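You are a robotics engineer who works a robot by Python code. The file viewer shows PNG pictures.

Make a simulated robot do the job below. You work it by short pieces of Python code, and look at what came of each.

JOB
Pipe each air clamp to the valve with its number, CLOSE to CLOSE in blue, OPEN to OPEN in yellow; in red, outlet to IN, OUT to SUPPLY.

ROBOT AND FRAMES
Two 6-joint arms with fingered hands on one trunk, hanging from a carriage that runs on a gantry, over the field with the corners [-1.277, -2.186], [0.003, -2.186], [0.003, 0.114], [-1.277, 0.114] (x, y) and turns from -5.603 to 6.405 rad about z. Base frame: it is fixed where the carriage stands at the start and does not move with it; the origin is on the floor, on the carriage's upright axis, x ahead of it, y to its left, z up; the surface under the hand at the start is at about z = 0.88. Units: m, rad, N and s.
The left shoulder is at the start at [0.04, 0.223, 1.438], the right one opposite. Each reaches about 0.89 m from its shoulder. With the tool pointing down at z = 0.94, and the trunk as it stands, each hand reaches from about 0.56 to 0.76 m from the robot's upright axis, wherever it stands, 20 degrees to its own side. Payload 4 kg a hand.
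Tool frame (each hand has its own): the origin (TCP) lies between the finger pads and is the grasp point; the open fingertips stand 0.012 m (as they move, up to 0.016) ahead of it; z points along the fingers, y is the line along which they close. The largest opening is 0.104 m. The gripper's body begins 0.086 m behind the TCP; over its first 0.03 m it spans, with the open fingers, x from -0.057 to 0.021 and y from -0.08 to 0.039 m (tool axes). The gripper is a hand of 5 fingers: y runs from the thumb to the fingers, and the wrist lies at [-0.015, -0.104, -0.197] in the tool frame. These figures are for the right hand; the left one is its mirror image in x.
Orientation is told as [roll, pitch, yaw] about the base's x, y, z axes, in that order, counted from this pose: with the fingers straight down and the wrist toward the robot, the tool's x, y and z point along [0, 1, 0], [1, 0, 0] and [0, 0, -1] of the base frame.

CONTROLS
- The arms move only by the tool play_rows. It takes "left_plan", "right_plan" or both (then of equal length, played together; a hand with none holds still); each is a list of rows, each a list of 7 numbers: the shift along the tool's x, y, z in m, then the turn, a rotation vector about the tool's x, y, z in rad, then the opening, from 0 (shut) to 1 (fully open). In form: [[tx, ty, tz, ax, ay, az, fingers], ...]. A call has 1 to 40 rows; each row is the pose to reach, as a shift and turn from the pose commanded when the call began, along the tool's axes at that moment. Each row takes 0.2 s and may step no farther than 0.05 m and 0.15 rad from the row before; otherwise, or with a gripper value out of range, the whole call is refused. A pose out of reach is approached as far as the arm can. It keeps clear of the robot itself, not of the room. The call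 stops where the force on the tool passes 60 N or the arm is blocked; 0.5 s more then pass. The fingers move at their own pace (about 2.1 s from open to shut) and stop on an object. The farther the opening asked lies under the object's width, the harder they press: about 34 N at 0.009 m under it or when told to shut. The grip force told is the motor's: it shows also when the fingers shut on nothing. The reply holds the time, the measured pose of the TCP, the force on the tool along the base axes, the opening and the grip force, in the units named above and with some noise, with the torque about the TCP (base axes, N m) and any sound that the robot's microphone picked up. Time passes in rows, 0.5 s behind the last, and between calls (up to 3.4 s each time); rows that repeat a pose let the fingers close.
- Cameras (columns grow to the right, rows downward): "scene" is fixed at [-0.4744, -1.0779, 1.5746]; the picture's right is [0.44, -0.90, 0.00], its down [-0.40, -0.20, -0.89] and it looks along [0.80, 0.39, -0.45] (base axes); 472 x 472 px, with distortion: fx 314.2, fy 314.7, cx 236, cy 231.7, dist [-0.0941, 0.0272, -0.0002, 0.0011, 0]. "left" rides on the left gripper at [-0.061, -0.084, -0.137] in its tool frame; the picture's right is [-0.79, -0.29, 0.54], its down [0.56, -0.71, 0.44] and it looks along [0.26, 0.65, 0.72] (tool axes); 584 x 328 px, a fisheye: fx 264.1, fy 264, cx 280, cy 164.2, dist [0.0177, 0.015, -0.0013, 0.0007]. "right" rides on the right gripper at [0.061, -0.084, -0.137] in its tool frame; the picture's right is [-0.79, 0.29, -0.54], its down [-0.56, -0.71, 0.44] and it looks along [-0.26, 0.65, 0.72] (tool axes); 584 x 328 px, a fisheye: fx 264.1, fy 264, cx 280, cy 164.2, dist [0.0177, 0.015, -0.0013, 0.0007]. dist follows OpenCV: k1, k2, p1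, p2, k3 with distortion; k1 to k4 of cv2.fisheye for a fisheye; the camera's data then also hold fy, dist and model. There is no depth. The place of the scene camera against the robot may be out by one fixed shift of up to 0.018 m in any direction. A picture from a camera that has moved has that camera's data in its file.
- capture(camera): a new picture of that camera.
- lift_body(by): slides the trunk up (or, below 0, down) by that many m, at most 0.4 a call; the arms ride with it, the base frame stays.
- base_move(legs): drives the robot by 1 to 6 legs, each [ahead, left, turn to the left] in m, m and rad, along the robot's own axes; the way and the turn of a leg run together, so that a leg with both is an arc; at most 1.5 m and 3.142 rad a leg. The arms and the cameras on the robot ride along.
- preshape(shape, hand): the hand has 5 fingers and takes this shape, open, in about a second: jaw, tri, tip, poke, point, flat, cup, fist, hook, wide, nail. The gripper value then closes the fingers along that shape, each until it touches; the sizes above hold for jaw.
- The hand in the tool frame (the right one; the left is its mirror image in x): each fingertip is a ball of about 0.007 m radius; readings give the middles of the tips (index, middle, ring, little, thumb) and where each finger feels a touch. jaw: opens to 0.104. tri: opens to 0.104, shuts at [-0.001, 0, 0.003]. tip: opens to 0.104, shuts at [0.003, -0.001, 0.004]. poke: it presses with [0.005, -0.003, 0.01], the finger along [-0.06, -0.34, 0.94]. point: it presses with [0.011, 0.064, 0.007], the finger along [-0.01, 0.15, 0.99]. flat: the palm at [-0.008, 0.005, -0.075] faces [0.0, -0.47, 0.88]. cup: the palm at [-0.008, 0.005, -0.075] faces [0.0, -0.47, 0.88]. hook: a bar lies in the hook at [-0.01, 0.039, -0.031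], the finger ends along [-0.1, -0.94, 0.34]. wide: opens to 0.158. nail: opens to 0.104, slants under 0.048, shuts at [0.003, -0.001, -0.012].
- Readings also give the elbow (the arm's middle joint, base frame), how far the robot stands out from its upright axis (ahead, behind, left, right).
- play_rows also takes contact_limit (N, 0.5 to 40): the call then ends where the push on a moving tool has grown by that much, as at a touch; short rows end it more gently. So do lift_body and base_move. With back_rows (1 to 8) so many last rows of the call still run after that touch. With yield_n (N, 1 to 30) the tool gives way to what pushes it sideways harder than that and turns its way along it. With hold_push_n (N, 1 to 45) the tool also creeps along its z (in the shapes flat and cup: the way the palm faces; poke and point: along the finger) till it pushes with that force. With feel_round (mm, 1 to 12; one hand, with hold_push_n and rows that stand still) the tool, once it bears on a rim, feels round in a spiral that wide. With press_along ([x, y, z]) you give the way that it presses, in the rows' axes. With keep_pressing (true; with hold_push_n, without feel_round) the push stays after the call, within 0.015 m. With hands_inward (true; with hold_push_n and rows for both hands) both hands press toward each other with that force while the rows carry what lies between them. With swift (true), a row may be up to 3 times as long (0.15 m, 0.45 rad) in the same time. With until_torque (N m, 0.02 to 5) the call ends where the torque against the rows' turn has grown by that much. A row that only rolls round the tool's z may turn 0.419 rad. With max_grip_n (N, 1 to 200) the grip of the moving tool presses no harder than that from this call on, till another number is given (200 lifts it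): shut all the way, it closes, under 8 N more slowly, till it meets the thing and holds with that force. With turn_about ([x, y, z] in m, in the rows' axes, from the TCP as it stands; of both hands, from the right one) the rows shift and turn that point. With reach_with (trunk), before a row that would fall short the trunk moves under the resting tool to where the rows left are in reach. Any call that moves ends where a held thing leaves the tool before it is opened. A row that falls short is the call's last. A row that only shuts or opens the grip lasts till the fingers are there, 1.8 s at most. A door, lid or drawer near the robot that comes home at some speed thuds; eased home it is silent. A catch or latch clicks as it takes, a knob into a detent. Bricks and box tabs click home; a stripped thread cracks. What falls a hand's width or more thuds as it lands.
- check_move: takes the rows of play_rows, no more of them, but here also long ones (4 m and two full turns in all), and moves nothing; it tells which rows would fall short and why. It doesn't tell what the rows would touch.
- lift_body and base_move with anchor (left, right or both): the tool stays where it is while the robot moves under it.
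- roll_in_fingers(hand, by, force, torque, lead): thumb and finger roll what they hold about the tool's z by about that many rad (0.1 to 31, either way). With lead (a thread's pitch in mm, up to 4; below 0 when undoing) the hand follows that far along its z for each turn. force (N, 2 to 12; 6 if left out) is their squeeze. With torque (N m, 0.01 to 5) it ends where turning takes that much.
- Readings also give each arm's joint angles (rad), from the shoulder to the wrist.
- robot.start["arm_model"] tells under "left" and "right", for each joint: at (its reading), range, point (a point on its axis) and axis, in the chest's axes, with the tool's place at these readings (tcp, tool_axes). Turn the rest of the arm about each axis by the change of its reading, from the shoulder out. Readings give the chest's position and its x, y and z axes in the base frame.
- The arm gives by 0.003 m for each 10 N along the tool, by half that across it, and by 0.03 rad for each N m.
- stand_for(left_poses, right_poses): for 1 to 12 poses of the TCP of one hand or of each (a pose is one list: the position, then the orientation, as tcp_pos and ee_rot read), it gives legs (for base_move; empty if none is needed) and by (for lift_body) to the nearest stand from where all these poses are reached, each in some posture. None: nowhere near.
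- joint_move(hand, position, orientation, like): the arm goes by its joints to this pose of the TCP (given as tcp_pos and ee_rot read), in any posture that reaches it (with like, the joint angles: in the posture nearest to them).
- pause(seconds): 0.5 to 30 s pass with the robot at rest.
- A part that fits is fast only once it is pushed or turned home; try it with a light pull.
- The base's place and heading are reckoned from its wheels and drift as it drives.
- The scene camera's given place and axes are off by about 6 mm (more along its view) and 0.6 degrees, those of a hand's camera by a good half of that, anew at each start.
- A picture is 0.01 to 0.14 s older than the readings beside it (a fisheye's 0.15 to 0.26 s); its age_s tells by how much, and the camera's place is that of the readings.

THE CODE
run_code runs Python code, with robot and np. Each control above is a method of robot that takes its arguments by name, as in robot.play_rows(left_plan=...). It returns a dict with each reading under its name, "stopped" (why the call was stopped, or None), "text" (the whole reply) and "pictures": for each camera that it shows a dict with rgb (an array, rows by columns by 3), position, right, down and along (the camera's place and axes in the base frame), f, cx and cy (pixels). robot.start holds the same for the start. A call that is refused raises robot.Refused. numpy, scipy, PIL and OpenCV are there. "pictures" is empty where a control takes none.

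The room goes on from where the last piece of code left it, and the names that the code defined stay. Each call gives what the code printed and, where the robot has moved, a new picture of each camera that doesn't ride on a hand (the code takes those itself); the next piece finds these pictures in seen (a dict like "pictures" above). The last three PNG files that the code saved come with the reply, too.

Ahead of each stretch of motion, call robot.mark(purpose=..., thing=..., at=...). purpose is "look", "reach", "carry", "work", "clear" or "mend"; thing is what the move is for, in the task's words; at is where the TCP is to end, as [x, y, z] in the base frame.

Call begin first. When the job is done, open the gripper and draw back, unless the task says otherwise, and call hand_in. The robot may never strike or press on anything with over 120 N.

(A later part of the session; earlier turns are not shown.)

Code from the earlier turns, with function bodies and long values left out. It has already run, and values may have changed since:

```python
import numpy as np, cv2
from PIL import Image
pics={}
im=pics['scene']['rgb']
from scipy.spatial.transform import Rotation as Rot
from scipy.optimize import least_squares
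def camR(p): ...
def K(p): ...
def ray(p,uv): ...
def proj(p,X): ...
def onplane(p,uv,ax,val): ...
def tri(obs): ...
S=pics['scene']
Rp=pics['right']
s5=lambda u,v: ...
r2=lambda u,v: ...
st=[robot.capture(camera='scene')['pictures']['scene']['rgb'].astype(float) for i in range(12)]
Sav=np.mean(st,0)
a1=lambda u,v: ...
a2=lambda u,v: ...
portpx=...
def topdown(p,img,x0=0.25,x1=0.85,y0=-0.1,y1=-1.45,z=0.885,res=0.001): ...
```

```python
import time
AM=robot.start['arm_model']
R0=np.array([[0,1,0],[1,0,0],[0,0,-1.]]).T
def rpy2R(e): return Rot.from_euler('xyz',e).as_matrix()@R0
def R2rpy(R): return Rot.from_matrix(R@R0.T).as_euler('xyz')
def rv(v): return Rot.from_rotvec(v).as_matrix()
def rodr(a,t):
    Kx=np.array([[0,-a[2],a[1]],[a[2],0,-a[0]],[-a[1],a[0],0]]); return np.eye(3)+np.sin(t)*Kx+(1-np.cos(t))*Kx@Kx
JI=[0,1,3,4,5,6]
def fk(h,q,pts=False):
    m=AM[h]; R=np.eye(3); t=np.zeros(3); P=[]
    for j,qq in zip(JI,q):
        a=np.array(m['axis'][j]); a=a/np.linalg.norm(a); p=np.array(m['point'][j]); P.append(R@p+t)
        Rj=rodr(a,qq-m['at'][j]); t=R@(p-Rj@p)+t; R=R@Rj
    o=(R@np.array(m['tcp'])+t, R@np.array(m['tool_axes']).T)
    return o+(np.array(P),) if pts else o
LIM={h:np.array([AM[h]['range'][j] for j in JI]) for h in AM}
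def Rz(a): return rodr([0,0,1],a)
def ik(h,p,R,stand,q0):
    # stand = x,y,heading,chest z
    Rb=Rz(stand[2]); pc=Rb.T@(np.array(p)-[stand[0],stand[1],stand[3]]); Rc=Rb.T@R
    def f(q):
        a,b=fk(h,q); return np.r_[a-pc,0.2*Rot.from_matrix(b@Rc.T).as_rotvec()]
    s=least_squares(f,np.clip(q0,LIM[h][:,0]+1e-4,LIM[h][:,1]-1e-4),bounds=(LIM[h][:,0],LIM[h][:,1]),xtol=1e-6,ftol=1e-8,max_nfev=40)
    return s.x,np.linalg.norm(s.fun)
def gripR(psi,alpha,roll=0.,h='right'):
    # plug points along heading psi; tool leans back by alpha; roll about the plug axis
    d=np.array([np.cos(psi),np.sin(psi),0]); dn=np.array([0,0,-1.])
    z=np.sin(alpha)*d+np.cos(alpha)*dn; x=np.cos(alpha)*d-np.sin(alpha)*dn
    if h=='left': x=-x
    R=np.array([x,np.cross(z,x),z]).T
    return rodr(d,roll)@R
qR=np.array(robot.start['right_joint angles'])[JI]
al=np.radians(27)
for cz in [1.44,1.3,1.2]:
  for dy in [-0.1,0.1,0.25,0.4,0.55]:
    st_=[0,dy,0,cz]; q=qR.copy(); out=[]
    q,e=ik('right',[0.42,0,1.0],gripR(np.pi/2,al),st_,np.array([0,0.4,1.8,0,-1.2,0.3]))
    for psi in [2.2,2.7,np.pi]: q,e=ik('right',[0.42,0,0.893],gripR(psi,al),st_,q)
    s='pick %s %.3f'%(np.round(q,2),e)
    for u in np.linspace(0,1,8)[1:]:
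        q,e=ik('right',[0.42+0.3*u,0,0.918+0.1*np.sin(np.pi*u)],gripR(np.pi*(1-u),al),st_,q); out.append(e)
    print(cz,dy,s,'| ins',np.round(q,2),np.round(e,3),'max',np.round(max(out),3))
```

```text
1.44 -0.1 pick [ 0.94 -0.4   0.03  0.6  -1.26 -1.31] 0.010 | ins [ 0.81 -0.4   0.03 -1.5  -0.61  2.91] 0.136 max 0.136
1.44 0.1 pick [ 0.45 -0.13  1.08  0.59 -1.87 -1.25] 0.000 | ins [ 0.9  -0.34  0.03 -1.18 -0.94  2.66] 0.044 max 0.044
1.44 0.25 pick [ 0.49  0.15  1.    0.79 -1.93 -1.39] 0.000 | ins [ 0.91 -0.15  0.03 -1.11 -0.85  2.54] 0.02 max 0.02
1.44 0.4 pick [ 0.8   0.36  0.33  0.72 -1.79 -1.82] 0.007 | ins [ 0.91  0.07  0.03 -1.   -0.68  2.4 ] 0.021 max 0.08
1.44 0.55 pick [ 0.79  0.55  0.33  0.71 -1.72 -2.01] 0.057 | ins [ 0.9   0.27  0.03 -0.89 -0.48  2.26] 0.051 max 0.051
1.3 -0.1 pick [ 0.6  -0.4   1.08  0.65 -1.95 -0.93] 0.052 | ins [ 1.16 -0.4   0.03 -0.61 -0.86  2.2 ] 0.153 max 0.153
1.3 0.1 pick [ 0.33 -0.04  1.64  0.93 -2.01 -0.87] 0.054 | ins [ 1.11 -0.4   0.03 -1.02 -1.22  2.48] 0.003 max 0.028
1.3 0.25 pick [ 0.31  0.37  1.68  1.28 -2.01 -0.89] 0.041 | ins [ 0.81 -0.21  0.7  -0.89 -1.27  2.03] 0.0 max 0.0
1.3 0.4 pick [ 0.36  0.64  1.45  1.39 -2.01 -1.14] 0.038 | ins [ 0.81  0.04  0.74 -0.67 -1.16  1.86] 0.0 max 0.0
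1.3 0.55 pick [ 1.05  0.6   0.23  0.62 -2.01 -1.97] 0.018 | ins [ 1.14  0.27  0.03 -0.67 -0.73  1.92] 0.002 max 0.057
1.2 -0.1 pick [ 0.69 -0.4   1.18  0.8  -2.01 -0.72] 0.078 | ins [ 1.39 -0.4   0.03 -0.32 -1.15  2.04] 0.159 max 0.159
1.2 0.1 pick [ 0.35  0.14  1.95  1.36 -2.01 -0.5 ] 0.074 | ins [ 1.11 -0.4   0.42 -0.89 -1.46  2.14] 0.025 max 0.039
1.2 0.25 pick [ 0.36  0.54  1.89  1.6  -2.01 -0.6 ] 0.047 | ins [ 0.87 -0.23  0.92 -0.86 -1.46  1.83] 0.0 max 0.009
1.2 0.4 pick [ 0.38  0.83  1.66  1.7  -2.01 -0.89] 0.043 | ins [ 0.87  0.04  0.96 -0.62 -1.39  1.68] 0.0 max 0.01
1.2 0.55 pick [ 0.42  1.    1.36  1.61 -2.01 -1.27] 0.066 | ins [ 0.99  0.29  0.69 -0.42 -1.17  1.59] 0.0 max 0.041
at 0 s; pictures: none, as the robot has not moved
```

```python
def brodr(a,t):
    Kx=np.array([[0,-a[2],a[1]],[a[2],0,-a[0]],[-a[1],a[0],0]])
    return np.eye(3)+np.sin(t)[:,None,None]*Kx+(1-np.cos(t))[:,None,None]*(Kx@Kx)
def bfk(h,Q):
    m=AM[h]; n=len(Q); R=np.tile(np.eye(3),(n,1,1)); t=np.zeros((n,3)); P=[];A=[]
    for i,j in enumerate(JI):
        a=np.array(m['axis'][j]); a=a/np.linalg.norm(a); p=np.array(m['point'][j])
        P.append(R@p+t); A.append(R@a)
        Rj=brodr(a,Q[:,i]-m['at'][j]); t=np.einsum('nij,nj->ni',R,p-Rj@p)+t; R=R@Rj
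    T=np.array(m['tool_axes']).T; U,_,Vt=np.linalg.svd(T); T=U@Vt
    return R@np.array(m['tcp'])+t, R@T, np.stack(P,1), np.stack(A,1)
def bik(h,p,R,stands,Q0,it=25):
    stands=np.atleast_2d(stands); n=len(stands); Rb=brodr([0,0,1],stands[:,2])
    pc=np.einsum('nji,nj->ni',Rb,np.array(p)-stands[:,[0,1,3]]); Rc=np.transpose(Rb,(0,2,1))@R
    Q=np.array(np.broadcast_to(Q0,(n,6)),float)
    for k in range(it+1):
        a,b,P,A=bfk(h,Q)
        e=np.c_[pc-a,0.25*Rot.from_matrix(Rc@np.transpose(b,(0,2,1))).as_rotvec()]
        if k==it or np.abs(e).max()<1e-6: break
        J=np.concatenate([np.cross(A,a[:,None]-P),0.25*A],2).transpose(0,2,1)
        JT=J.transpose(0,2,1); dq=(JT@np.linalg.solve(J@JT+2e-4*np.eye(6),e[...,None]))[...,0]
        dq*=np.minimum(1,0.3/np.maximum(np.abs(dq).max(1),1e-9))[:,None]
        Q=np.clip(Q+dq,LIM[h][:,0],LIM[h][:,1])
    return Q,np.linalg.norm(e,axis=1)
def margin(h,Q):
    m=np.minimum(Q-LIM[h][:,0],LIM[h][:,1]-Q); m[:,2]=np.minimum(m[:,2],(Q[:,2]-0.25)*0.5); return m.min(1)
ys=np.arange(-0.5,0.71,0.05)
def table(p,R,q0,title,xs=(0,),hs=(0,0.4,0.8,1.2),czs=(1.5,1.44,1.38,1.3)):
    print(title); print(' '*18+' '.join('%3d'%round(y*100) for y in ys))
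    for x in xs:
      for hd in hs:
        for cz in czs:
            st_=np.array([[x,y,hd,cz] for y in ys]); Q,e=bik('right',p,R,st_,q0,40); m=margin('right',Q)
            print('x%5.2f h%.1f z%.2f  '%(x,hd,cz)+' '.join(('%3d'%round(mm*100) if ee<1e-3 and mm>0 else '  .') for mm,ee in zip(m,e)))
table([0.42,0,0.893],gripR(np.pi,al),[0.4,0.3,1.1,0.7,-1.7,-1.2],'pick')
table([0.722,0,0.918],gripR(0,al),[0.6,0.3,0.9,-0.7,-1.1,1.8],'insert roll 0')
print(gripR(0,al,0.4)@np.array([-0.015,-0.104,-0.197]))
table([0.722,0,0.918],gripR(0,al,0.4),[0.6,0.3,0.9,-0.7,-1.1,1.8],'insert roll .4')
```

```text
pick
                  -50 -45 -40 -35 -30 -25 -20 -15 -10  -5   0   5  10  15  20  25  30  35  40  45  50  55  60  65  70
x 0.00 h0.0 z1.50    .   .   .   .   .   .   .   .   .   .   4  17  20  21  17   3   .   .   .   .   .   .   .   .   .
x 0.00 h0.0 z1.44    .   .   .   .   .   .   .   .   .   2  10  18  14  10   8   7   8  11   .   .   .   .   .   .   .
x 0.00 h0.0 z1.38    .   .   .   .   .   .   .   .   .   .   5   0   .   .   .   .   .   .   .   .   .   .   .   .   .
x 0.00 h0.0 z1.30    .   .   .   .   .   .   .   .   .   .   .   .   .   .   .   .   .   .   .   .   .   .   .   .   .
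x 0.00 h0.4 z1.50    .   .   .   .   .   .  15  21  29  37  41  39  38  39  40  40  38  30   .   .   .   .   .   .   .
x 0.00 h0.4 z1.44    .   .   .   .   .   6  11  18  27  28  27  27  30  33  37  39  40  37  32  22   .   .   .   .   .
x 0.00 h0.4 z1.38    .   .   .   .   .   1   7  15  17  14  14  18  24  32  39  44  47  46  40  30  15   .   .   .   .
x 0.00 h0.4 z1.30    .   .   .   .   .   .   2   3   .   .   1  10  22  35  49  60  68  65  58  49  29   5   .   .   .
x 0.00 h0.8 z1.50    .   .   .   3  32  41  49  57  61  64  66  66  65  62  58  52  44  32   5   .   .   .   .   .   .
x 0.00 h0.8 z1.44    .   .  16  28  34  41  50  56  60  69  71  71  59  47  36  29  26  28  35  15   .   .   .   .   .
x 0.00 h0.8 z1.38    .  12  22  26  33  41  42  46  55  55  52  52  38  15   .   .   .   .   .  11   8   .   .   .   .
x 0.00 h0.8 z1.30    2  15  19  24  28  25  27  36  39  34  32   .   .   .   .   .   .   .   .   .   .   .   .   .   .
x 0.00 h1.2 z1.50    .  20  38  48  56  62  67  70  62  49  37  28  21  16  15  17  22   .   .   .   .   .   .   .   .
x 0.00 h1.2 z1.44   24  41  53  61  68  74  70  64  46  29  16   .   .   .   .   .   .   2   .   .   .   .   .   .   .
x 0.00 h1.2 z1.38   41  54  63  71  70  60  51  46  21   .   .   .   .   .   .   .   .   .   .   .   .   .   .   .   .
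x 0.00 h1.2 z1.30   54  56  57  63  50  39  31   .   .   .   .   .   .   .   .   .   .   .   .   .   .   .   .   .   .
insert roll 0
                  -50 -45 -40 -35 -30 -25 -20 -15 -10  -5   0   5  10  15  20  25  30  35  40  45  50  55  60  65  70
x 0.00 h0.0 z1.50    .   .   .   .   .   .   .   .   .   .   .   .   .   .   .   .   .   .   .   .   .   .   .   .   .
x 0.00 h0.0 z1.44    .   .   .   .   .   .   .   .   .   .   .   .   .   .   .   .   .   .   .   .   .   .   .   .   .
x 0.00 h0.0 z1.38    .   .   .   .   .   .   .   .   .   .   .   .   .   .   .   .   3   3   .   .   .   .   .   .   .
x 0.00 h0.0 z1.30    .   .   .   .   .   .   .   .   .   .   .   .   .   6  12  20  24  25  23  20  13   .   .   .   .
x 0.00 h0.4 z1.50    .   .   .   .   .   .   .   .   .   .   .   .   .   .   0   7   9   7   .   .   .   .   .   .   .
x 0.00 h0.4 z1.44    .   .   .   .   .   .   .   .   .   .   .   .  12  20  26  29  30  30  28  24  15   .   .   .   .
x 0.00 h0.4 z1.38    .   .   .   .   .   .   .   .   .   .   6  20  28  34  38  41  43  43  41  38  34  26  10   .   .
x 0.00 h0.4 z1.30    .   .   .   .   .   .   .   .   .  11  19  26  34  43  43  44  46  50  53  51  47  42  33  18   .
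x 0.00 h0.8 z1.50    .   .   .   .   .   .   .   .   .   .  13  23  30  34  37  38  37  35  31  24   9   .   .   .   .
x 0.00 h0.8 z1.44    .   .   .   .   .   .   .   .   6  22  32  39  44  48  48  44  40  36  33  33  36  24   .   .   .
x 0.00 h0.8 z1.38    .   .   .   .   .   .   .   8  25  35  34  33  33  34  38  41  31  19   6   .   .  17  30   .   .
x 0.00 h0.8 z1.30    .   .   .   .   .   .   8  26  22  18  15  13  12  13  18  23   .   .   .   .   .   .   .   .   .
x 0.00 h1.2 z1.50    .   .   .   .   .   .   .  12  18  18  16  11   5   .   .   .   .   .   .   8   .   .   .   .   .
x 0.00 h1.2 z1.44    .   .   .   .   .   .  19  26  25  21  14   5   .   .   .   .   .   .   .   .   .   4   .   .   .
x 0.00 h1.2 z1.38    .   .   .   .   .  19  22  16  13  12   8   .   .   .   .   .   .   .   .   .   .   .   .   .   .
x 0.00 h1.2 z1.30    .   .   .   .  17   9   1   .   .   .   .   .   .   .   .   .   .   .   .   .   .   .   .   .   .
[-0.1028  0.0301  0.1959]
insert roll .4
                  -50 -45 -40 -35 -30 -25 -20 -15 -10  -5   0   5  10  15  20  25  30  35  40  45  50  55  60  65  70
x 0.00 h0.0 z1.50    .   .   .   .   .   .   .   .   .   .   .   .   .   .   .   .   .   .   .   .   .   .   .   .   .
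x 0.00 h0.0 z1.44    .   .   .   .   .   .   .   .   .   .   .   .   .   .   .   .   .   .   .   .   .   .   .   .   .
x 0.00 h0.0 z1.38    .   .   .   .   .   .   .   .   .   .   .   .   .  10  15  17  17  14   6   .   .   .   .   .   .
x 0.00 h0.0 z1.30    .   .   .   .   .   .   .   .   .   .   .   .   5  12  20  29  32  31  27  20   4   .   .   .   .
x 0.00 h0.4 z1.50    .   .   .   .   .   .   .   .   .   .   .   5  16  21  24  25  24  20  12   .   .   .   .   .   .
x 0.00 h0.4 z1.44    .   .   .   .   .   .   .   .   .   3  19  27  33  37  40  41  40  38  34  27  14   .   .   .   .
x 0.00 h0.4 z1.38    .   .   .   .   .   .   .   .   8  21  28  36  44  48  50  51  51  49  46  41  33  20   .   .   .
x 0.00 h0.4 z1.30    .   .   .   .   .   .   .   8  13  19  27  36  38  37  37  39  44  50  57  53  47  38  22   .   .
x 0.00 h0.8 z1.50    .   .   .   .   .   .   .   .  20  30  37  41  41  40  39  39  41  42  35  26   .   .   .   .   .
x 0.00 h0.8 z1.44    .   .   .   .   .   .   9  26  36  43  44  43  40  36  31  26  22  21  27  43  33   6   .   .   .
x 0.00 h0.8 z1.38    .   .   .   .   .   6  26  38  44  41  40  41  38  28  17   .   .   .   .   .   .  20   .   .   .
x 0.00 h0.8 z1.30    .   .   .   .   .  25  34  28  23  19  17  19  27   8   .   .   .   .   .   .   .   .   .   .   .
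x 0.00 h1.2 z1.50    .   .   .   .   .   9  10   9   5   .   .   .   .   .   .   .   .   .  22   .   .   .   .   .   .
x 0.00 h1.2 z1.44    .   .   .   .  12  14  13   8   1   .   .   .   .   .   .   .   .   .   .   .   .   .   .   .   .
x 0.00 h1.2 z1.38    .   .   .  14  18  18  14   6   .   .   .   .   .   .   .   .   .   .   .   .   .   .   .   .   .
x 0.00 h1.2 z1.30    .   .  12  23  19  12   9   .   .   .   .   .   .   .   .   .   .   .   .   .   .   .   .   .   .
at 0 s; pictures: none, as the robot has not moved
```

```python
from scipy.spatial.transform import Slerp
from scipy.interpolate import CubicSpline, PchipInterpolator
last=robot.start
LOG=[]
def upd(r,show=True):
    global last
    last=r; LOG.append({k:v for k,v in r.items() if k!='pictures'})
    if show:
        print('t',r['time'],'stop',r['stopped'],'| tcp',np.array(r['right_tcp_pos']),'rpy',r['right_ee_rot'],'F',r['right_ft_force'],'T',r['right_torque'],'w',r['right_width'],'g',r['right_grip_force'])
        std=set(robot.start.keys())
        for k in r:
            if k not in std: print('   ',k,':',r[k])
    return r
def pose(r=None):
    r=r or last; return np.array(r['right_tcp_pos'],float),rpy2R(r['right_ee_rot'])
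def stand(r=None):
    r=r or last; b=r['robot x, y, heading']; return np.array([b[0],b[1],b[2],r['chest position'][2]])
def qnow(): return np.array(last['right_joint angles'])[JI]
def leg_to(x,y,h):
    s=stand(); th=h-s[2]; d=Rz(s[2])[:2,:2].T@np.array([x-s[0],y-s[1]])
    M=np.eye(2) if abs(th)<1e-6 else np.array([[np.sin(th),-(1-np.cos(th))],[1-np.cos(th),np.sin(th)]])/th
    v=np.linalg.solve(M,d); return [float(v[0]),float(v[1]),float(th)]
QP=[0.4,0.3,1.1,0.7,-1.7,-1.2]; QI=[0.6,0.3,0.9,-0.7,-1.1,1.8]
def score(picks,ins,hs=(0.4,0.5,0.6,0.7,0.8,0.9),x=-0.015,cz=1.44,yr=(-1.3,0.1),roll=0.0,top=6):
    G=np.array([[x,y,h,cz] for h in hs for y in np.arange(yr[0],yr[1],0.025)]); M=[]
    for (px,py,psi) in picks:
        for z in (0.893,0.99):
            Q,e=bik('right',[px,py,z],gripR(psi,al),G,QP,40); M.append(np.where(e<1e-3,margin('right',Q),-e*10))
    for (py,pz) in ins:
        for xx,zz in ((0.725,pz),(0.66,pz+0.05)):
            Q,e=bik('right',[xx,py,zz],gripR(0,al,roll),G,QI,40); M.append(np.where(e<1e-3,margin('right',Q),-e*10))
    M=np.array(M); m=M.min(0)
    for i in np.argsort(-m)[:top]: print(G[i],np.round(m[i],2),np.round(M[:,i],2))
D=np.radians
print('Y1->c2,v2'); score([(0.435,-0.36,D(207)),(0.46,-0.412,D(207))],[(-0.24,0.918),(-0.583,0.918)],yr=(-0.5,0.1))
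print('Y1->c1,v1'); score([(0.435,-0.36,D(207)),(0.46,-0.412,D(207))],[(-0.373,0.918),(-0.532,0.918)],yr=(-0.5,0.1))
print('Y2->c1,v1'); score([(0.475,-0.672,D(205)),(0.50,-0.71,D(205))],[(-0.373,0.918),(-0.532,0.918)],yr=(-0.7,0.1))
print('Y2->c2,v2'); score([(0.475,-0.672,D(205)),(0.50,-0.71,D(205))],[(-0.24,0.918),(-0.583,0.918)],yr=(-0.7,0.1))
# hose lengths from the top-down map (pixels = mm)
tr=dict(Y2=[(565,350),(553,325),(570,295),(610,270),(655,240),(665,205),(640,160),(600,135),(570,145),(568,170),(610,185),(635,220),(620,255),(595,295),(603,330)],
 B3=[(655,430),(672,360),(685,290),(690,240),(705,180),(725,168),(745,180),(745,230),(735,290),(720,360),(700,435)],
 Y3=[(777,360),(790,335),(820,305),(800,255),(765,215),(752,165),(770,137),(810,135),(845,185),(875,240),(850,300),(822,360)],
 Y4=[(1106,465),(1116,400),(1115,350),(1128,280),(1133,220),(1160,195),(1186,215),(1177,270),(1172,340),(1160,390),(1150,470)],
 B4=[(997,385),(985,330),(955,255),(940,190),(950,145),(985,130),(1025,140),(1052,195),(1060,260),(1048,330),(1044,385)],
 R2=[(862,452),(888,360),(890,310),(905,260),(915,205),(940,193),(962,210),(955,280),(940,345),(922,390),(906,460)])
for k,v in tr.items(): print(k,np.linalg.norm(np.diff(np.array(v),axis=0),axis=1).sum())
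```

```text
Y1->c2,v2
[-0.015 -0.2    0.7    1.44 ] 0.25 [0.34 0.51 0.32 0.51 0.25 0.35 0.4  0.25]
[-0.015 -0.225  0.7    1.44 ] 0.2 [0.31 0.44 0.3  0.46 0.2  0.35 0.42 0.31]
[-0.015 -0.175  0.7    1.44 ] 0.19 [0.37 0.59 0.33 0.56 0.29 0.34 0.39 0.19]
[-0.015 -0.125  0.6    1.44 ] 0.19 [0.23 0.37 0.19 0.3  0.27 0.41 0.28 0.44]
[-0.015 -0.1    0.6    1.44 ] 0.19 [0.25 0.41 0.19 0.32 0.3  0.41 0.25 0.43]
[-0.015 -0.15   0.6    1.44 ] 0.19 [0.21 0.32 0.19 0.28 0.24 0.41 0.31 0.47]
Y1->c1,v1
[-0.015 -0.2    0.7    1.44 ] 0.32 [0.34 0.51 0.32 0.51 0.39 0.35 0.43 0.37]
[-0.015 -0.175  0.7    1.44 ] 0.31 [0.37 0.59 0.33 0.56 0.41 0.36 0.42 0.31]
[-0.015 -0.225  0.7    1.44 ] 0.3 [0.31 0.44 0.3  0.46 0.38 0.34 0.43 0.42]
[-0.015 -0.35   0.8    1.44 ] 0.28 [0.31 0.34 0.34 0.43 0.3  0.28 0.46 0.31]
[-0.015 -0.25   0.7    1.44 ] 0.28 [0.28 0.36 0.28 0.4  0.35 0.34 0.43 0.45]
[-0.015 -0.325  0.8    1.44 ] 0.27 [0.34 0.42 0.37 0.51 0.34 0.27 0.47 0.34]
Y2->c1,v1
[-0.015 -0.375  0.7    1.44 ] 0.16 [0.31 0.55 0.2  0.36 0.16 0.36 0.38 0.35]
[-0.015 -0.35   0.7    1.44 ] 0.15 [0.3  0.55 0.15 0.33 0.22 0.35 0.4  0.36]
[-0.015 -0.425  0.8    1.44 ] 0.14 [0.48 0.27 0.36 0.45 0.14 0.3  0.4  0.27]
[-0.015 -0.4    0.8    1.44 ] 0.09 [0.47 0.09 0.34 0.42 0.21 0.29 0.42 0.28]
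[-0.015 -0.4    0.7    1.44 ] 0.09 [0.32 0.54 0.22 0.38 0.09 0.37 0.36 0.34]
[-0.015 -0.45   0.8    1.44 ] 0.05 [0.48 0.41 0.38 0.51 0.05 0.32 0.38 0.27]
Y2->c2,v2
[-0.015 -0.325  0.8    1.44 ] -0.05 [ 0.35  0.03 -0.05  0.39  0.    0.32  0.47  0.28]
[-0.015 -0.35   0.8    1.44 ] -0.11 [ 0.4  -0.08  0.19  0.42 -0.11  0.33  0.47  0.35]
[-0.015 -0.325  0.7    1.44 ] -0.12 [ 0.27  0.52 -0.06  0.28 -0.12  0.31  0.43  0.42]
[-0.015 -0.3    0.7    1.44 ] -0.27 [ 0.24  0.49 -0.27  0.23 -0.02  0.36  0.43  0.45]
[-0.015 -0.3    0.8    1.44 ] -0.28 [ 0.29  0.12 -0.28  0.34  0.12  0.31  0.46  0.21]
[-0.015 -0.425  0.9    1.44 ] -0.3 [ 0.5  -0.15  0.38 -0.3  -0.25  0.22  0.41  0.27]
Y2 563.9784080691774
B3 562.0128056484141
Y3 557.5001377073321
Y4 574.7310534711403
B4 582.1140466621612
R2 566.6095152299648
at 0 s; pictures: none, as the robot has not moved
```

```python
SHOTS=[]
def shot(cam='right',n=3,tag=''):
    ps=[robot.capture(camera=cam)['pictures'][cam] for i in range(n)]
    p=dict(ps[-1]); p['rgb']=np.mean([q['rgb'] for q in ps],0).round().astype(np.uint8)
    for k in ('position','right','down','along'): p[k]=np.mean([q[k] for q in ps],0)
    p['tcp']=pose(); p['stand']=stand(); p['sid']=SID; p['cam']=cam; p['tag']=tag; p['id']=len(SHOTS); SHOTS.append(p); return p
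def save(p,name,box=None,s=2):
    im=p['rgb'] if isinstance(p,dict) else p
    if box: im=im[box[1]:box[3],box[0]:box[2]]
    Image.fromarray(im).resize((im.shape[1]*s,im.shape[0]*s),Image.BICUBIC).save(name)
SID=0
p0=shot(tag='start'); s0=shot('scene',8)
robot.mark(purpose='reach',thing='yellow hose',at=[0.50,-0.305,0.982])
upd(robot.base_move(legs=[leg_to(-0.015,-0.2,0.7)])); SID=1
upd(robot.preshape(shape='tri',hand='right'))
print(last['text'])
p=shot(); save(p,'r.png')
```

```text
t 2.4 stop None | tcp [ 0.5013 -0.3014  0.9809] rpy [0.001, -0.001, 0.704] F [0.6, 0.5, 0.3] T [-0.05, 0.0, 0.02] w 0.1037 g 0.1
t 3.3 stop None | tcp [ 0.5011 -0.3016  0.9808] rpy [0.001, -0.001, 0.704] F [0.0, 0.1, 0.6] T [0.01, 0.01, 0.03] w 0.1038 g 0.0
time: 3.3
left_tcp_pos: [0.1607, 0.5088, 1.3667]
left_ee_rot: [0.0, -0.002, 0.705]
left_ft_force: [-0.3, -1.5, 0.6]
left_torque: [0.0, 0.0, 0.0]
left_width: 0.1038
left_grip_force: 0.0
left_shape: jaw
left_fingertips: [[-0.0109, 0.0587, 0.0032], [0.0099, 0.0585, 0.0041], [0.0303, 0.0591, 0.0], [0.0551, 0.0555, -0.0183], [0.0001, -0.0589, 0.002]]
left_joint angles: [1.016, 0.457, 0.0, 1.651, 0.473, -2.011, 0.038]
left_elbow: [-0.0181, 0.2924, 1.2991]
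right_tcp_pos: [0.5011, -0.3016, 0.9808]
right_ee_rot: [0.001, -0.001, 0.704]
right_ft_force: [0.0, 0.1, 0.6]
right_torque: [0.01, 0.01, 0.03]
right_width: 0.1038
right_grip_force: 0.0
right_shape: tri
right_fingertips: [[0.0112, 0.0585, 0.0031], [-0.0103, 0.0589, 0.0044], [-0.026, -0.0075, -0.051], [-0.0429, -0.0096, -0.0557], [-0.0003, -0.0585, 0.002]]
right_joint angles: [-0.745, 0.969, 0.0, 2.168, 0.225, -0.712, 0.789]
right_elbow: [0.2574, -0.63, 1.2757]
trunk travel left (down, up): [-0.611, 0.189]
robot x, y, heading: [-0.0157, -0.1967, 0.706]
stands out: [0.669, 0.144, 0.487, 0.588]
chest position: [-0.0163, -0.1986, 1.4378]
chest axes: [[0.7622, 0.6473, 0.0], [-0.6473, 0.7622, 0.0], [0.0, 0.0, 1.0]]
at 3 s; pictures: scene, r.png
```

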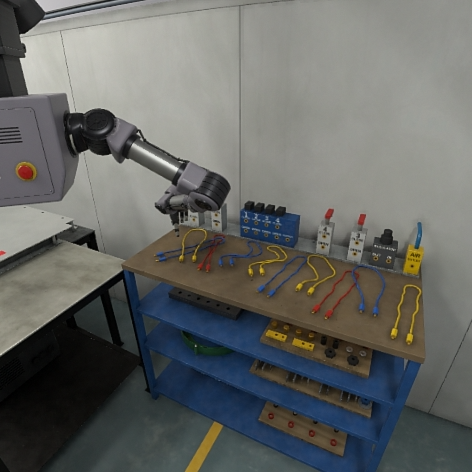

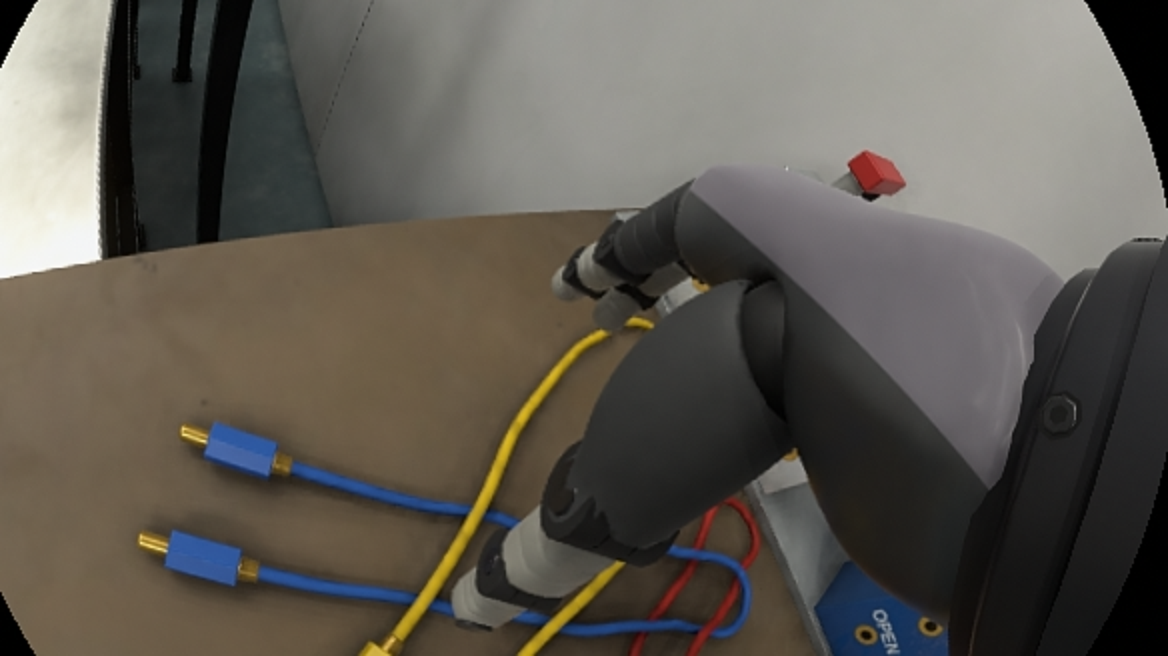

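```python
p1=p
def crop(p,c,hw=40,hh=30,s=8,pts=None,grid=True):
    x0=int(round(c[0]-hw)); y0=int(round(c[1]-hh)); im=cv2.copyMakeBorder(p['rgb'],200,200,200,200,cv2.BORDER_CONSTANT)[y0+200:y0+200+2*hh,x0+200:x0+200+2*hw]
    o=cv2.resize(im,None,fx=s,fy=s,interpolation=cv2.INTER_CUBIC)
    T=lambda uv:(np.array(uv)-[x0,y0]+.5)*s-.5
    if grid:
        for u in range(int(np.ceil(x0/10))*10,x0+2*hw,10):
            X=int(T((u,0))[0]); cv2.line(o,(X,0),(X,7),(255,255,255),1); cv2.putText(o,str(u),(X-12,19),0,0.4,(255,255,255))
        for v in range(int(np.ceil(y0/10))*10,y0+2*hh,10):
            Y=int(T((0,v))[1]); cv2.line(o,(0,Y),(7,Y),(255,255,255),1); cv2.putText(o,str(v),(9,Y+4),0,0.4,(255,255,255))
    return o,T
def plugpts(dim):
    # plug frame: x along the stem, origin at the middle of the body; dim=(body len, corner radius, stem len, stem r, ferrule len, ferrule r)
    L,Rc,sl,sr,fl,fr=dim; a=np.arange(6)*np.pi/3; b=np.linspace(0,2*np.pi,20,endpoint=False)
    ring=lambda x,r,t:np.c_[np.full(len(t),x),r*np.cos(t),r*np.sin(t)]
    return dict(body=np.r_[ring(L/2,Rc,a),ring(-L/2,Rc,a)],stem=np.r_[ring(L/2,sr,b),ring(L/2+sl-0.0015,sr,b),ring(L/2+sl,sr-0.0012,b)],fer=np.r_[ring(-L/2,fr,b),ring(-L/2-fl,fr,b)])
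def drawplug(o,T,p,c,R,dim,col=(255,255,255)):
    P=plugpts(dim); pt=lambda v:tuple(int(round(x*16)) for x in v)
    B=T(proj(p,P['body']@R.T+c))
    for i in range(6):
        for a,b in ((i,(i+1)%6),(i+6,(i+1)%6+6),(i,i+6)): cv2.line(o,pt(B[a]),pt(B[b]),col,1,cv2.LINE_AA,4)
    for k in ('stem','fer'):
        H=cv2.convexHull(np.round(T(proj(p,P[k]@R.T+c))*16).astype(np.int32)); cv2.polylines(o,[H],True,(0,255,255),1,cv2.LINE_AA,4)
o1,_=crop(p0,(142,90),40,25,9); o2,_=crop(p0,(152,125),40,25,9); o3,_=crop(p1,(118,225),40,25,9); o4,_=crop(p1,(98,278),40,25,9)
Image.fromarray(np.vstack([np.hstack([o1,o2]),np.hstack([o3,o4])])).save('a.png')
o1,_=crop(p0,(247,143),45,32,12); Image.fromarray(o1).save('b.png')
```

```text
at 3 s; pictures: a.png, b.png
```

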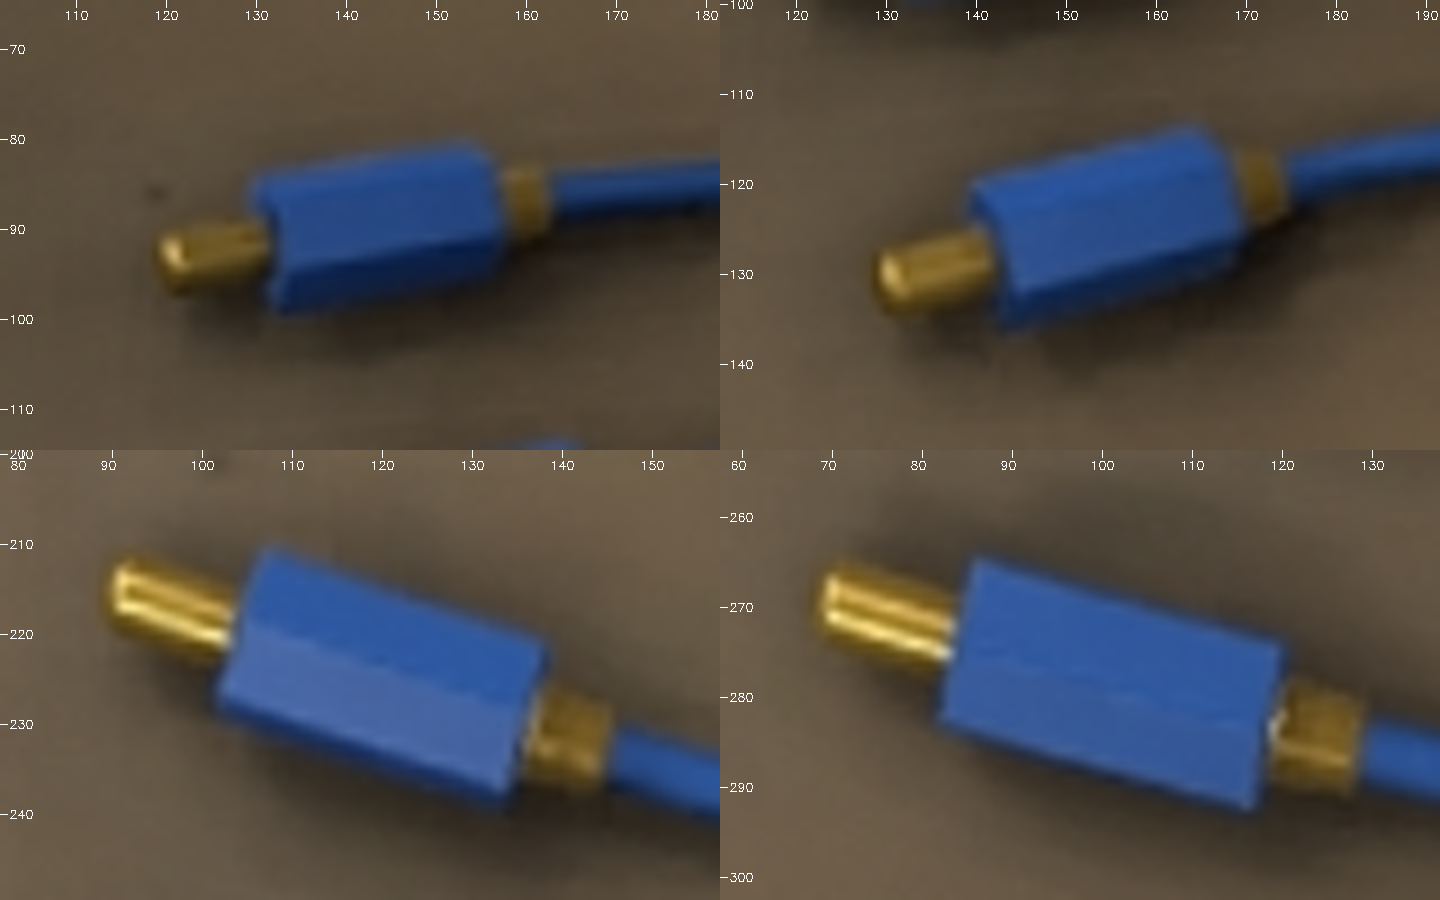

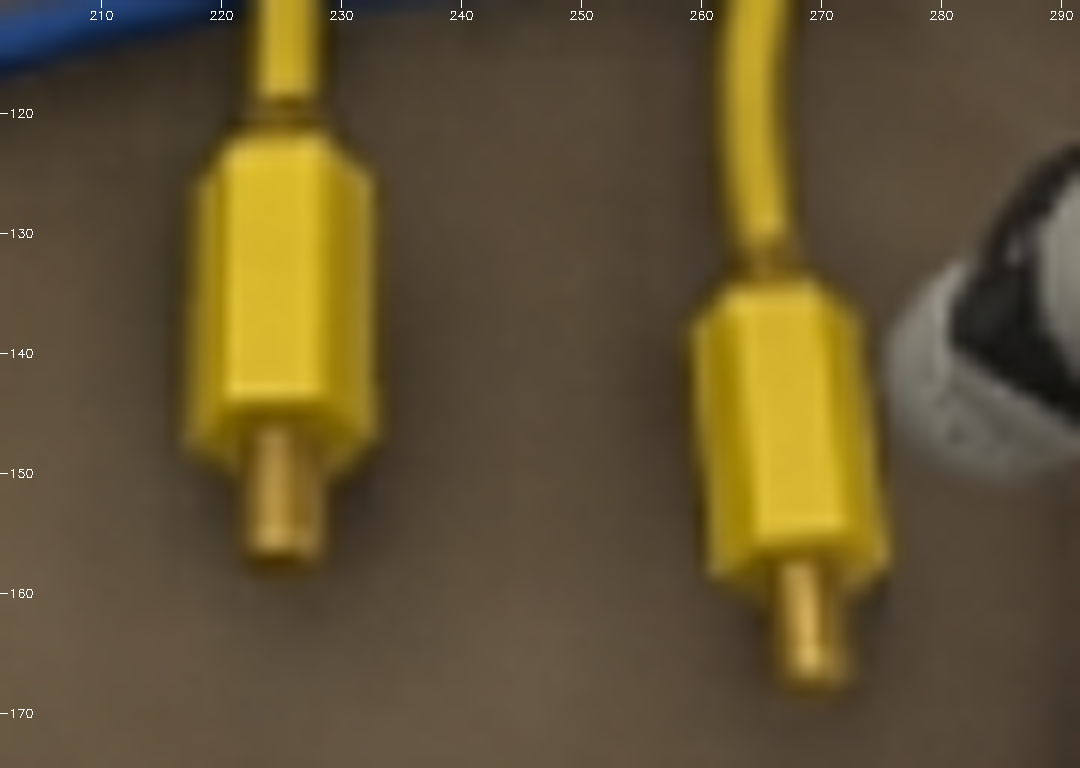

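```python
for n,a,b in [('A tip',(120.7,93.7),(90.0,214.7)),('A rear',(162.3,86.5),(145.3,232.7)),('B tip',(130.3,130.8),(68.7,268.7)),('B rear',(174.3,119.8),(128.6,285.0)),('speck',(118.8,86),r2(204,402)),('v1C..',r2(613,63),r2(792,455))]:
    print(n,*tri([(p0,a),(p1,b)]))
z=0.888
f=lambda u,v,z=z:onplane(p1,(u,v),2,z)
print('A len',np.linalg.norm(f(90,214.7)-f(145.3,232.7)),'stem',np.linalg.norm(f(90,214.7)-f(104,219.5)),'body',np.linalg.norm(f(104.5,219.5)-f(136.3,230)))
g=lambda u,v,z=z:onplane(p0,(u,v),2,z)
print('corner width',np.linalg.norm(g(217.3,147)-g(233.2,147)),'stem d',np.linalg.norm(g(222,153)-g(228.7,153)),'hose d',np.linalg.norm(g(222.8,115)-g(228.3,115)))
print('L',g(225.3,156),g(225.4,119),'R',g(269.5,166),g(265,131))
```

```text
A tip [ 0.3921 -0.2463  0.9001] [array([-0.2, -0.1]), array([0.1, 0.2])]
A rear [ 0.4316 -0.2718  0.8998] [array([-0.2, -0.1]), array([0.2, 0.3])]
B tip [ 0.3646 -0.2818  0.9002] [array([-0.2, -0.1]), array([0.1, 0.2])]
B rear [ 0.4047 -0.3068  0.8995] [array([-0.5, -0.2]), array([0.5, 0.7])]
speck [ 0.4045 -0.2341  0.8916] [array([0.2, 0.2]), array([-0.2, -0.3])]
v1C.. [ 0.6788 -0.3685  0.9466] [array([ 1.3, -0.1]), array([-1.6, -0.6])]
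A len 0.04963342927301943 stem 0.012667189952754558 body 0.028518781836521855
corner width 0.019521049223289105 stem d 0.008093966169602566 hose d 0.007456860574945375
L [ 0.4127 -0.3727  0.888 ] [ 0.4572 -0.3497  0.888 ] R [ 0.4367 -0.4228  0.888 ] [ 0.4798 -0.3987  0.888 ]
at 3 s; pictures: none, as the robot has not moved
```

```python
al=D(22); PROLL=D(-6)
print('thumb side height',(gripR(np.pi,al,PROLL)@np.array([0,-0.016,0]))[2])
CMD=[*pose()]; OPEN=[1.0]
def mkrows(wps,vmax=0.04,wmax=0.135,ease=True,start=None):
    p0_,R0_=start or CMD
    X=[np.r_[p0_,R2rpy(R0_),OPEN[0]]]
    for w in wps:
        e=R2rpy(w[1]); e[2]=X[-1][5]+((e[2]-X[-1][5]+np.pi)%(2*np.pi)-np.pi)
        X.append(np.r_[w[0],e,w[2] if len(w)>2 and w[2] is not None else X[-1][6]])
    X=np.array(X)
    def cost(X):
        Rr=Rot.from_euler('xyz',X[:,3:6]); return np.maximum.reduce([np.linalg.norm(np.diff(X[:,:3],axis=0),axis=1)/vmax,(Rr[:-1].inv()*Rr[1:]).magnitude()/wmax,np.abs(np.diff(X[:,6]))/0.1,np.full(len(X)-1,1e-6)])
    u=np.r_[0,np.cumsum(cost(X))]; f=PchipInterpolator(u,X); uu=np.linspace(0,u[-1],600); s=np.r_[0,np.cumsum(cost(f(uu)))]
    ramp=2.0 if ease else 0.; n=max(1,int(np.ceil(s[-1]+ramp*0.75)))
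    v=np.minimum(1,np.minimum(np.arange(n)+1,n-np.arange(n))/(ramp+0.5)) if ease else np.ones(n)
    while v.sum()<s[-1]:
        n+=1; v=np.minimum(1,np.minimum(np.arange(n)+1,n-np.arange(n))/(ramp+0.5)) if ease else np.ones(n)
    Y=f(np.interp(np.cumsum(v)/v.sum()*s[-1],s,uu)); rows=[]; prev=np.zeros(3); poses=[]
    for y in Y:
        R=rpy2R(y[3:6]); w=Rot.from_matrix(R0_.T@R).as_rotvec(); m=np.linalg.norm(w)
        if m>1e-6:
            w2=w*(1-2*np.pi/m)
            if np.linalg.norm(w2-prev)<np.linalg.norm(w-prev): w=w2
        prev=w; rows.append([float(a) for a in np.r_[R0_.T@(y[:3]-p0_),w,np.clip(y[6],0,1)]]); poses.append((y[:3],R))
    return rows,poses
def simpath(poses,st_=None,q=None):
    q=qnow() if q is None else q; st_=stand() if st_ is None else st_; out=[]
    for p_,R in poses:
        Q,e=bik('right',p_,R,[st_],q,30); out.append(np.r_[e[0],margin('right',Q)[0],np.abs(Q[0]-q).max(),Q[0]]); q=Q[0]
    out=np.array(out); print('rows',len(poses),'max err %.4f min margin %.2f max dq %.2f'%(out[:,0].max(),out[:,1].min(),out[:,2].max()),'end q',np.round(q,2)); return out
def go(wps,dry=False,vmax=0.04,wmax=0.135,ease=True,hold=0,check=True,**kw):
    rows,poses=mkrows(wps,vmax,wmax,ease); rows+= [rows[-1]]*hold
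    if check:
        o=simpath(poses)
        if not dry and o[:,0].max()>0.003: raise Exception('path out of reach in the model')
    if dry: print(robot.check_move(right_plan=rows[:40])['text']); return o
    r=upd(robot.play_rows(right_plan=rows,**kw))
    if r['stopped'] is None and 'hold_push_n' not in kw and 'yield_n' not in kw: CMD[:]=poses[-1]; OPEN[0]=rows[-1][6]
    else: CMD[:]=pose(); OPEN[0]=rows[-1][6]
    return r
W=lambda w:w/0.104
tip=np.array([0.4127,-0.3727]); rear=np.array([0.4572,-0.3497]); psi=np.arctan2(*(tip-rear)[::-1])%(2*np.pi); print(np.degrees(psi))
c=tip+(rear-tip)*0.028/0.05
Rg=gripR(psi,al,PROLL)
wp=[(np.r_[c,0.893]-0.055*Rg[:,2],Rg,W(0.034))]
o=go(wp,dry=True)
```

```text
thumb side height -0.0016724554122824556
207.33235949216765
rows 13 max err 0.1769 min margin 0.00 max dq 0.41 end q [-1.15  2.    1.49  0.14  0.93  0.69]
right hand would fall short: row 7, 8, 9, 10, 11, 12, 13 (row 7: joint 1 at its end (1 is at the shoulder); short by 0.005 m and 0.087 rad; another posture of the arm reaches the last pose; with reach_with the robot looks for a place from which the rows are in reach)
right fingertips at the last pose, as now bent (base frame): [[0.422, -0.309, 0.951], [0.438, -0.299, 0.943], [0.501, -0.345, 0.981], [0.518, -0.34, 0.979], [0.484, -0.407, 0.936]]
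at 3 s; pictures: scene
```

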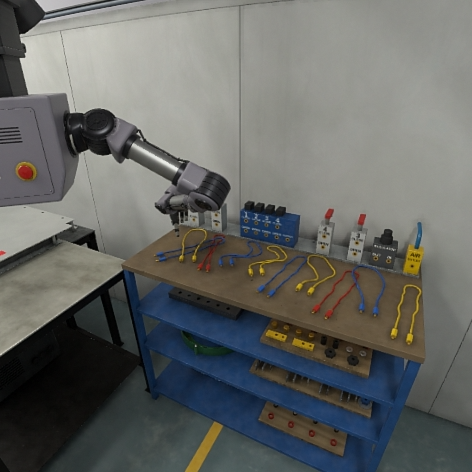

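```python
st_=stand()
def allik(p_,R,st_,n=300):
    rng=np.random.default_rng(0); Q0=rng.uniform(LIM['right'][:,0],LIM['right'][:,1],(n,6))
    Q,e=bik('right',p_,R,np.tile(st_,(n,1)),Q0,80); Q=Q[e<1e-4]; out=[]
    for q in Q:
        if all(np.abs(q-o).max()>0.05 for o in out): out.append(q)
    return out
def jac_s(q):
    a,b,P,A=bfk('right',q[None]); J=np.concatenate([np.cross(A,a[:,None]-P),0.25*A],2)[0].T; return np.linalg.svd(J)[1][-1],np.sign(np.linalg.det(J))
def elbow(q,st_):
    P=bfk('right',q[None])[2][0]; return Rz(st_[2])@P[2]+[st_[0],st_[1],st_[3]]
print('now',qnow(),jac_s(qnow()))
for nm,p_,R in [('now',*pose()),('pregrasp',wp[0][0],Rg),('grasp',np.r_[c,0.893],Rg),('mid',[0.55,-0.33,1.0],gripR(D(100),al)),('c2O',[0.722,-0.24,0.922],gripR(0,al)),('v2O',[0.722,-0.583,0.922],gripR(0,al))]:
    print(nm)
    for q in allik(p_,R,st_): print('   ',np.round(q,2),np.round(jac_s(q),3),elbow(q,st_))
```

```text
now [-0.745  0.969  2.168  0.225 -0.712  0.789] (np.float64(0.03504529662055925), np.float64(-1.0))
now
    [-0.74  1.52  2.04 -2.77  0.51 -1.95] [0.02 1.  ] [ 0.3901 -0.5954  1.4041]
    [-1.15  2.13  2.18  2.86  0.75 -0.79] [ 0.033 -1.   ] [ 0.4849 -0.4464  1.4847]
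    [-0.77  1.    2.16  0.21 -0.69  0.83] [ 0.032 -1.   ] [ 0.2642 -0.6305  1.2821]
pregrasp
    [-0.16  0.87  1.14 -1.48  1.65  1.43] [0.077 1.   ] [ 0.3266 -0.5445  1.2148]
    [-0.22  0.95  1.58  1.76 -1.56 -1.32] [ 0.071 -1.   ] [ 0.3304 -0.5623  1.2355]
grasp
    [-0.16  0.78  1.04 -1.56  1.61  1.32] [0.079 1.   ] [ 0.3109 -0.5306  1.1924]
    [-0.21  0.82  1.49  1.63 -1.57 -1.4 ] [ 0.078 -1.   ] [ 0.3077 -0.545   1.2022]
mid
c2O
    [ 0.52  0.38  1.    2.73  1.59 -0.93] [0.083 1.   ] [ 0.3828 -0.3166  1.1754]
    [ 0.54  0.18  0.77 -0.58 -1.46  2.41] [ 0.072 -1.   ] [ 0.3525 -0.2565  1.1639]
v2O
    [-0.02  1.01  0.97 -2.83  1.15 -0.96] [0.08 1.  ] [ 0.3677 -0.545   1.2531]
    [-0.04  0.78  1.06  0.07 -1.2   2.34] [ 0.077 -1.   ] [ 0.3329 -0.5107  1.1923]
at 3 s; pictures: none, as the robot has not moved
```

```python
def bjs(Q):
    a,b,P,A=bfk('right',Q); J=np.concatenate([np.cross(A,a[:,None]-P),0.25*A],2); return np.linalg.svd(J,compute_uv=False)[:,-1]*-np.sign(np.linalg.det(J))
def quality(Q,e):
    return np.where(e<1e-3,np.minimum(margin('right',Q),(bjs(Q)-0.02)*8),-0.1-e*5)
def carry_poses(px,py,psi,qy,qz,zc=1.0,n=14,xm=None):
    out=[([px,py,0.893],gripR(psi,al,PROLL)),([px,py,0.95],gripR(psi,al,PROLL))]
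    for u in np.linspace(0,1,n)[1:]:
        v=u if xm is None else u**xm
        out.append(([px+(0.66-px)*v,py+(qy-py)*u,0.95+(qz+0.04-0.95)*u+(zc-0.96)*np.sin(np.pi*u)],gripR(psi*(1-u),al,PROLL*(1-u))))
    out.append(([0.725,qy,qz+0.004],gripR(0,al))); return out
def score2(jobs,G,top=8,**kw):
    M=[]
    for j in jobs:
        Q=np.tile([0.1,0.5,1.3,1.2,-1.7,-1.3],(len(G),1)); m=[]
        for i,(p_,R) in enumerate(carry_poses(*j,**kw)):
            Q,e=bik('right',p_,R,G,Q,40 if i==0 else 12); m.append(quality(Q,e))
        m=np.array(m); M+= [m[:2].min(0),m[2:-1].min(0),m[-1]]
    M=np.array(M); m=M.min(0)
    for i in np.argsort(-m)[:top]: print(G[i],np.round(m[i],2),np.round(M[:,i],2))
    return m
def grid(xs,yr,hs,czs,dy=0.05): return np.array([[x,y,h,cz] for x in xs for y in np.arange(yr[0],yr[1]+1e-6,dy) for h in hs for cz in czs])
jobs=[(0.437,-0.36,D(207),-0.24,0.918),(0.46,-0.41,D(209),-0.583,0.918)]
G=grid([-0.015,-0.06,-0.11],(-0.4,0.05),(0.3,0.4,0.5,0.6,0.7,0.8,0.9),(1.36,1.40,1.44,1.48,1.52,1.56))
t0=time.time(); m=score2(jobs,G); print(time.time()-t0)
print('this stand'); score2(jobs,grid([-0.016],(-0.197,-0.197),[0.706],(1.44,1.48,1.5,1.52,1.56)))
print('xm .5');m=score2(jobs,G,xm=0.5)
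```

```text
[-0.015 -0.2    0.5    1.48 ] -0.2 [ 0.11  0.26 -0.2   0.07 -0.02  0.12]
[-0.015 -0.3    0.5    1.4  ] -0.21 [-0.13  0.16 -0.21 -0.14 -0.1   0.38]
[-0.06 -0.2   0.5   1.44] -0.26 [ 0.03  0.21 -0.26 -0.14  0.01 -0.11]
[-0.015 -0.35   0.5    1.36 ] -0.27 [-0.27  0.07 -0.24 -0.26 -0.03  0.43]
[-0.015 -0.4    0.6    1.36 ] -0.28 [-0.13  0.08 -0.28  0.   -0.14  0.4 ]
[-0.06 -0.3   0.5   1.36] -0.29 [-0.24  0.13 -0.28 -0.29 -0.12  0.3 ]
[-0.015 -0.3    0.6    1.48 ] -0.29 [ 0.18  0.12 -0.29  0.15  0.08  0.26]
[-0.015 -0.2    0.4    1.44 ] -0.31 [-0.17  0.17 -0.31 -0.23  0.13  0.19]
5.674306392669678
this stand
[-0.016 -0.197  0.706  1.52 ] -1.6 [ 0.35  0.14 -0.16  0.17 -1.6  -0.6 ]
[-0.016 -0.197  0.706  1.5  ] -1.9 [ 0.39  0.1  -0.14  0.27 -1.9  -0.74]
[-0.016 -0.197  0.706  1.48 ] -2.11 [ 0.4  -1.11 -0.59  0.33 -2.11 -0.86]
[-0.016 -0.197  0.706  1.44 ] -4.01 [ 0.37 -2.02 -2.36  0.33 -4.01 -2.5 ]
[-0.016 -0.197  0.706  1.56 ] -6.63 [ 0.13  0.17 -0.57 -4.59 -6.63 -0.54]
xm .5
[-0.015 -0.2    0.5    1.44 ] -0.11 [ 0.1   0.24 -0.11  0.06 -0.02  0.27]
[-0.015 -0.15   0.5    1.48 ] -0.13 [ 0.14  0.26 -0.13  0.08  0.01 -0.02]
[-0.015 -0.3    0.5    1.36 ] -0.16 [-0.16  0.14 -0.15 -0.16 -0.13  0.45]
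[-0.06 -0.2   0.5   1.4 ] -0.18 [ 0.01  0.14 -0.18 -0.18  0.    0.17]
[-0.015 -0.25   0.5    1.44 ] -0.19 [ 0.06  0.22 -0.19  0.03  0.17  0.29]
[-0.015 -0.2    0.5    1.48 ] -0.2 [ 0.11  0.26 -0.2   0.07  0.11  0.12]
[-0.015 -0.3    0.5    1.4  ] -0.21 [-0.13  0.16 -0.21 -0.14  0.16  0.38]
[-0.015 -0.1    0.4    1.44 ] -0.21 [ 0.    0.11  0.06 -0.21  0.03 -0.11]
at 3 s; pictures: none, as the robot has not moved
```

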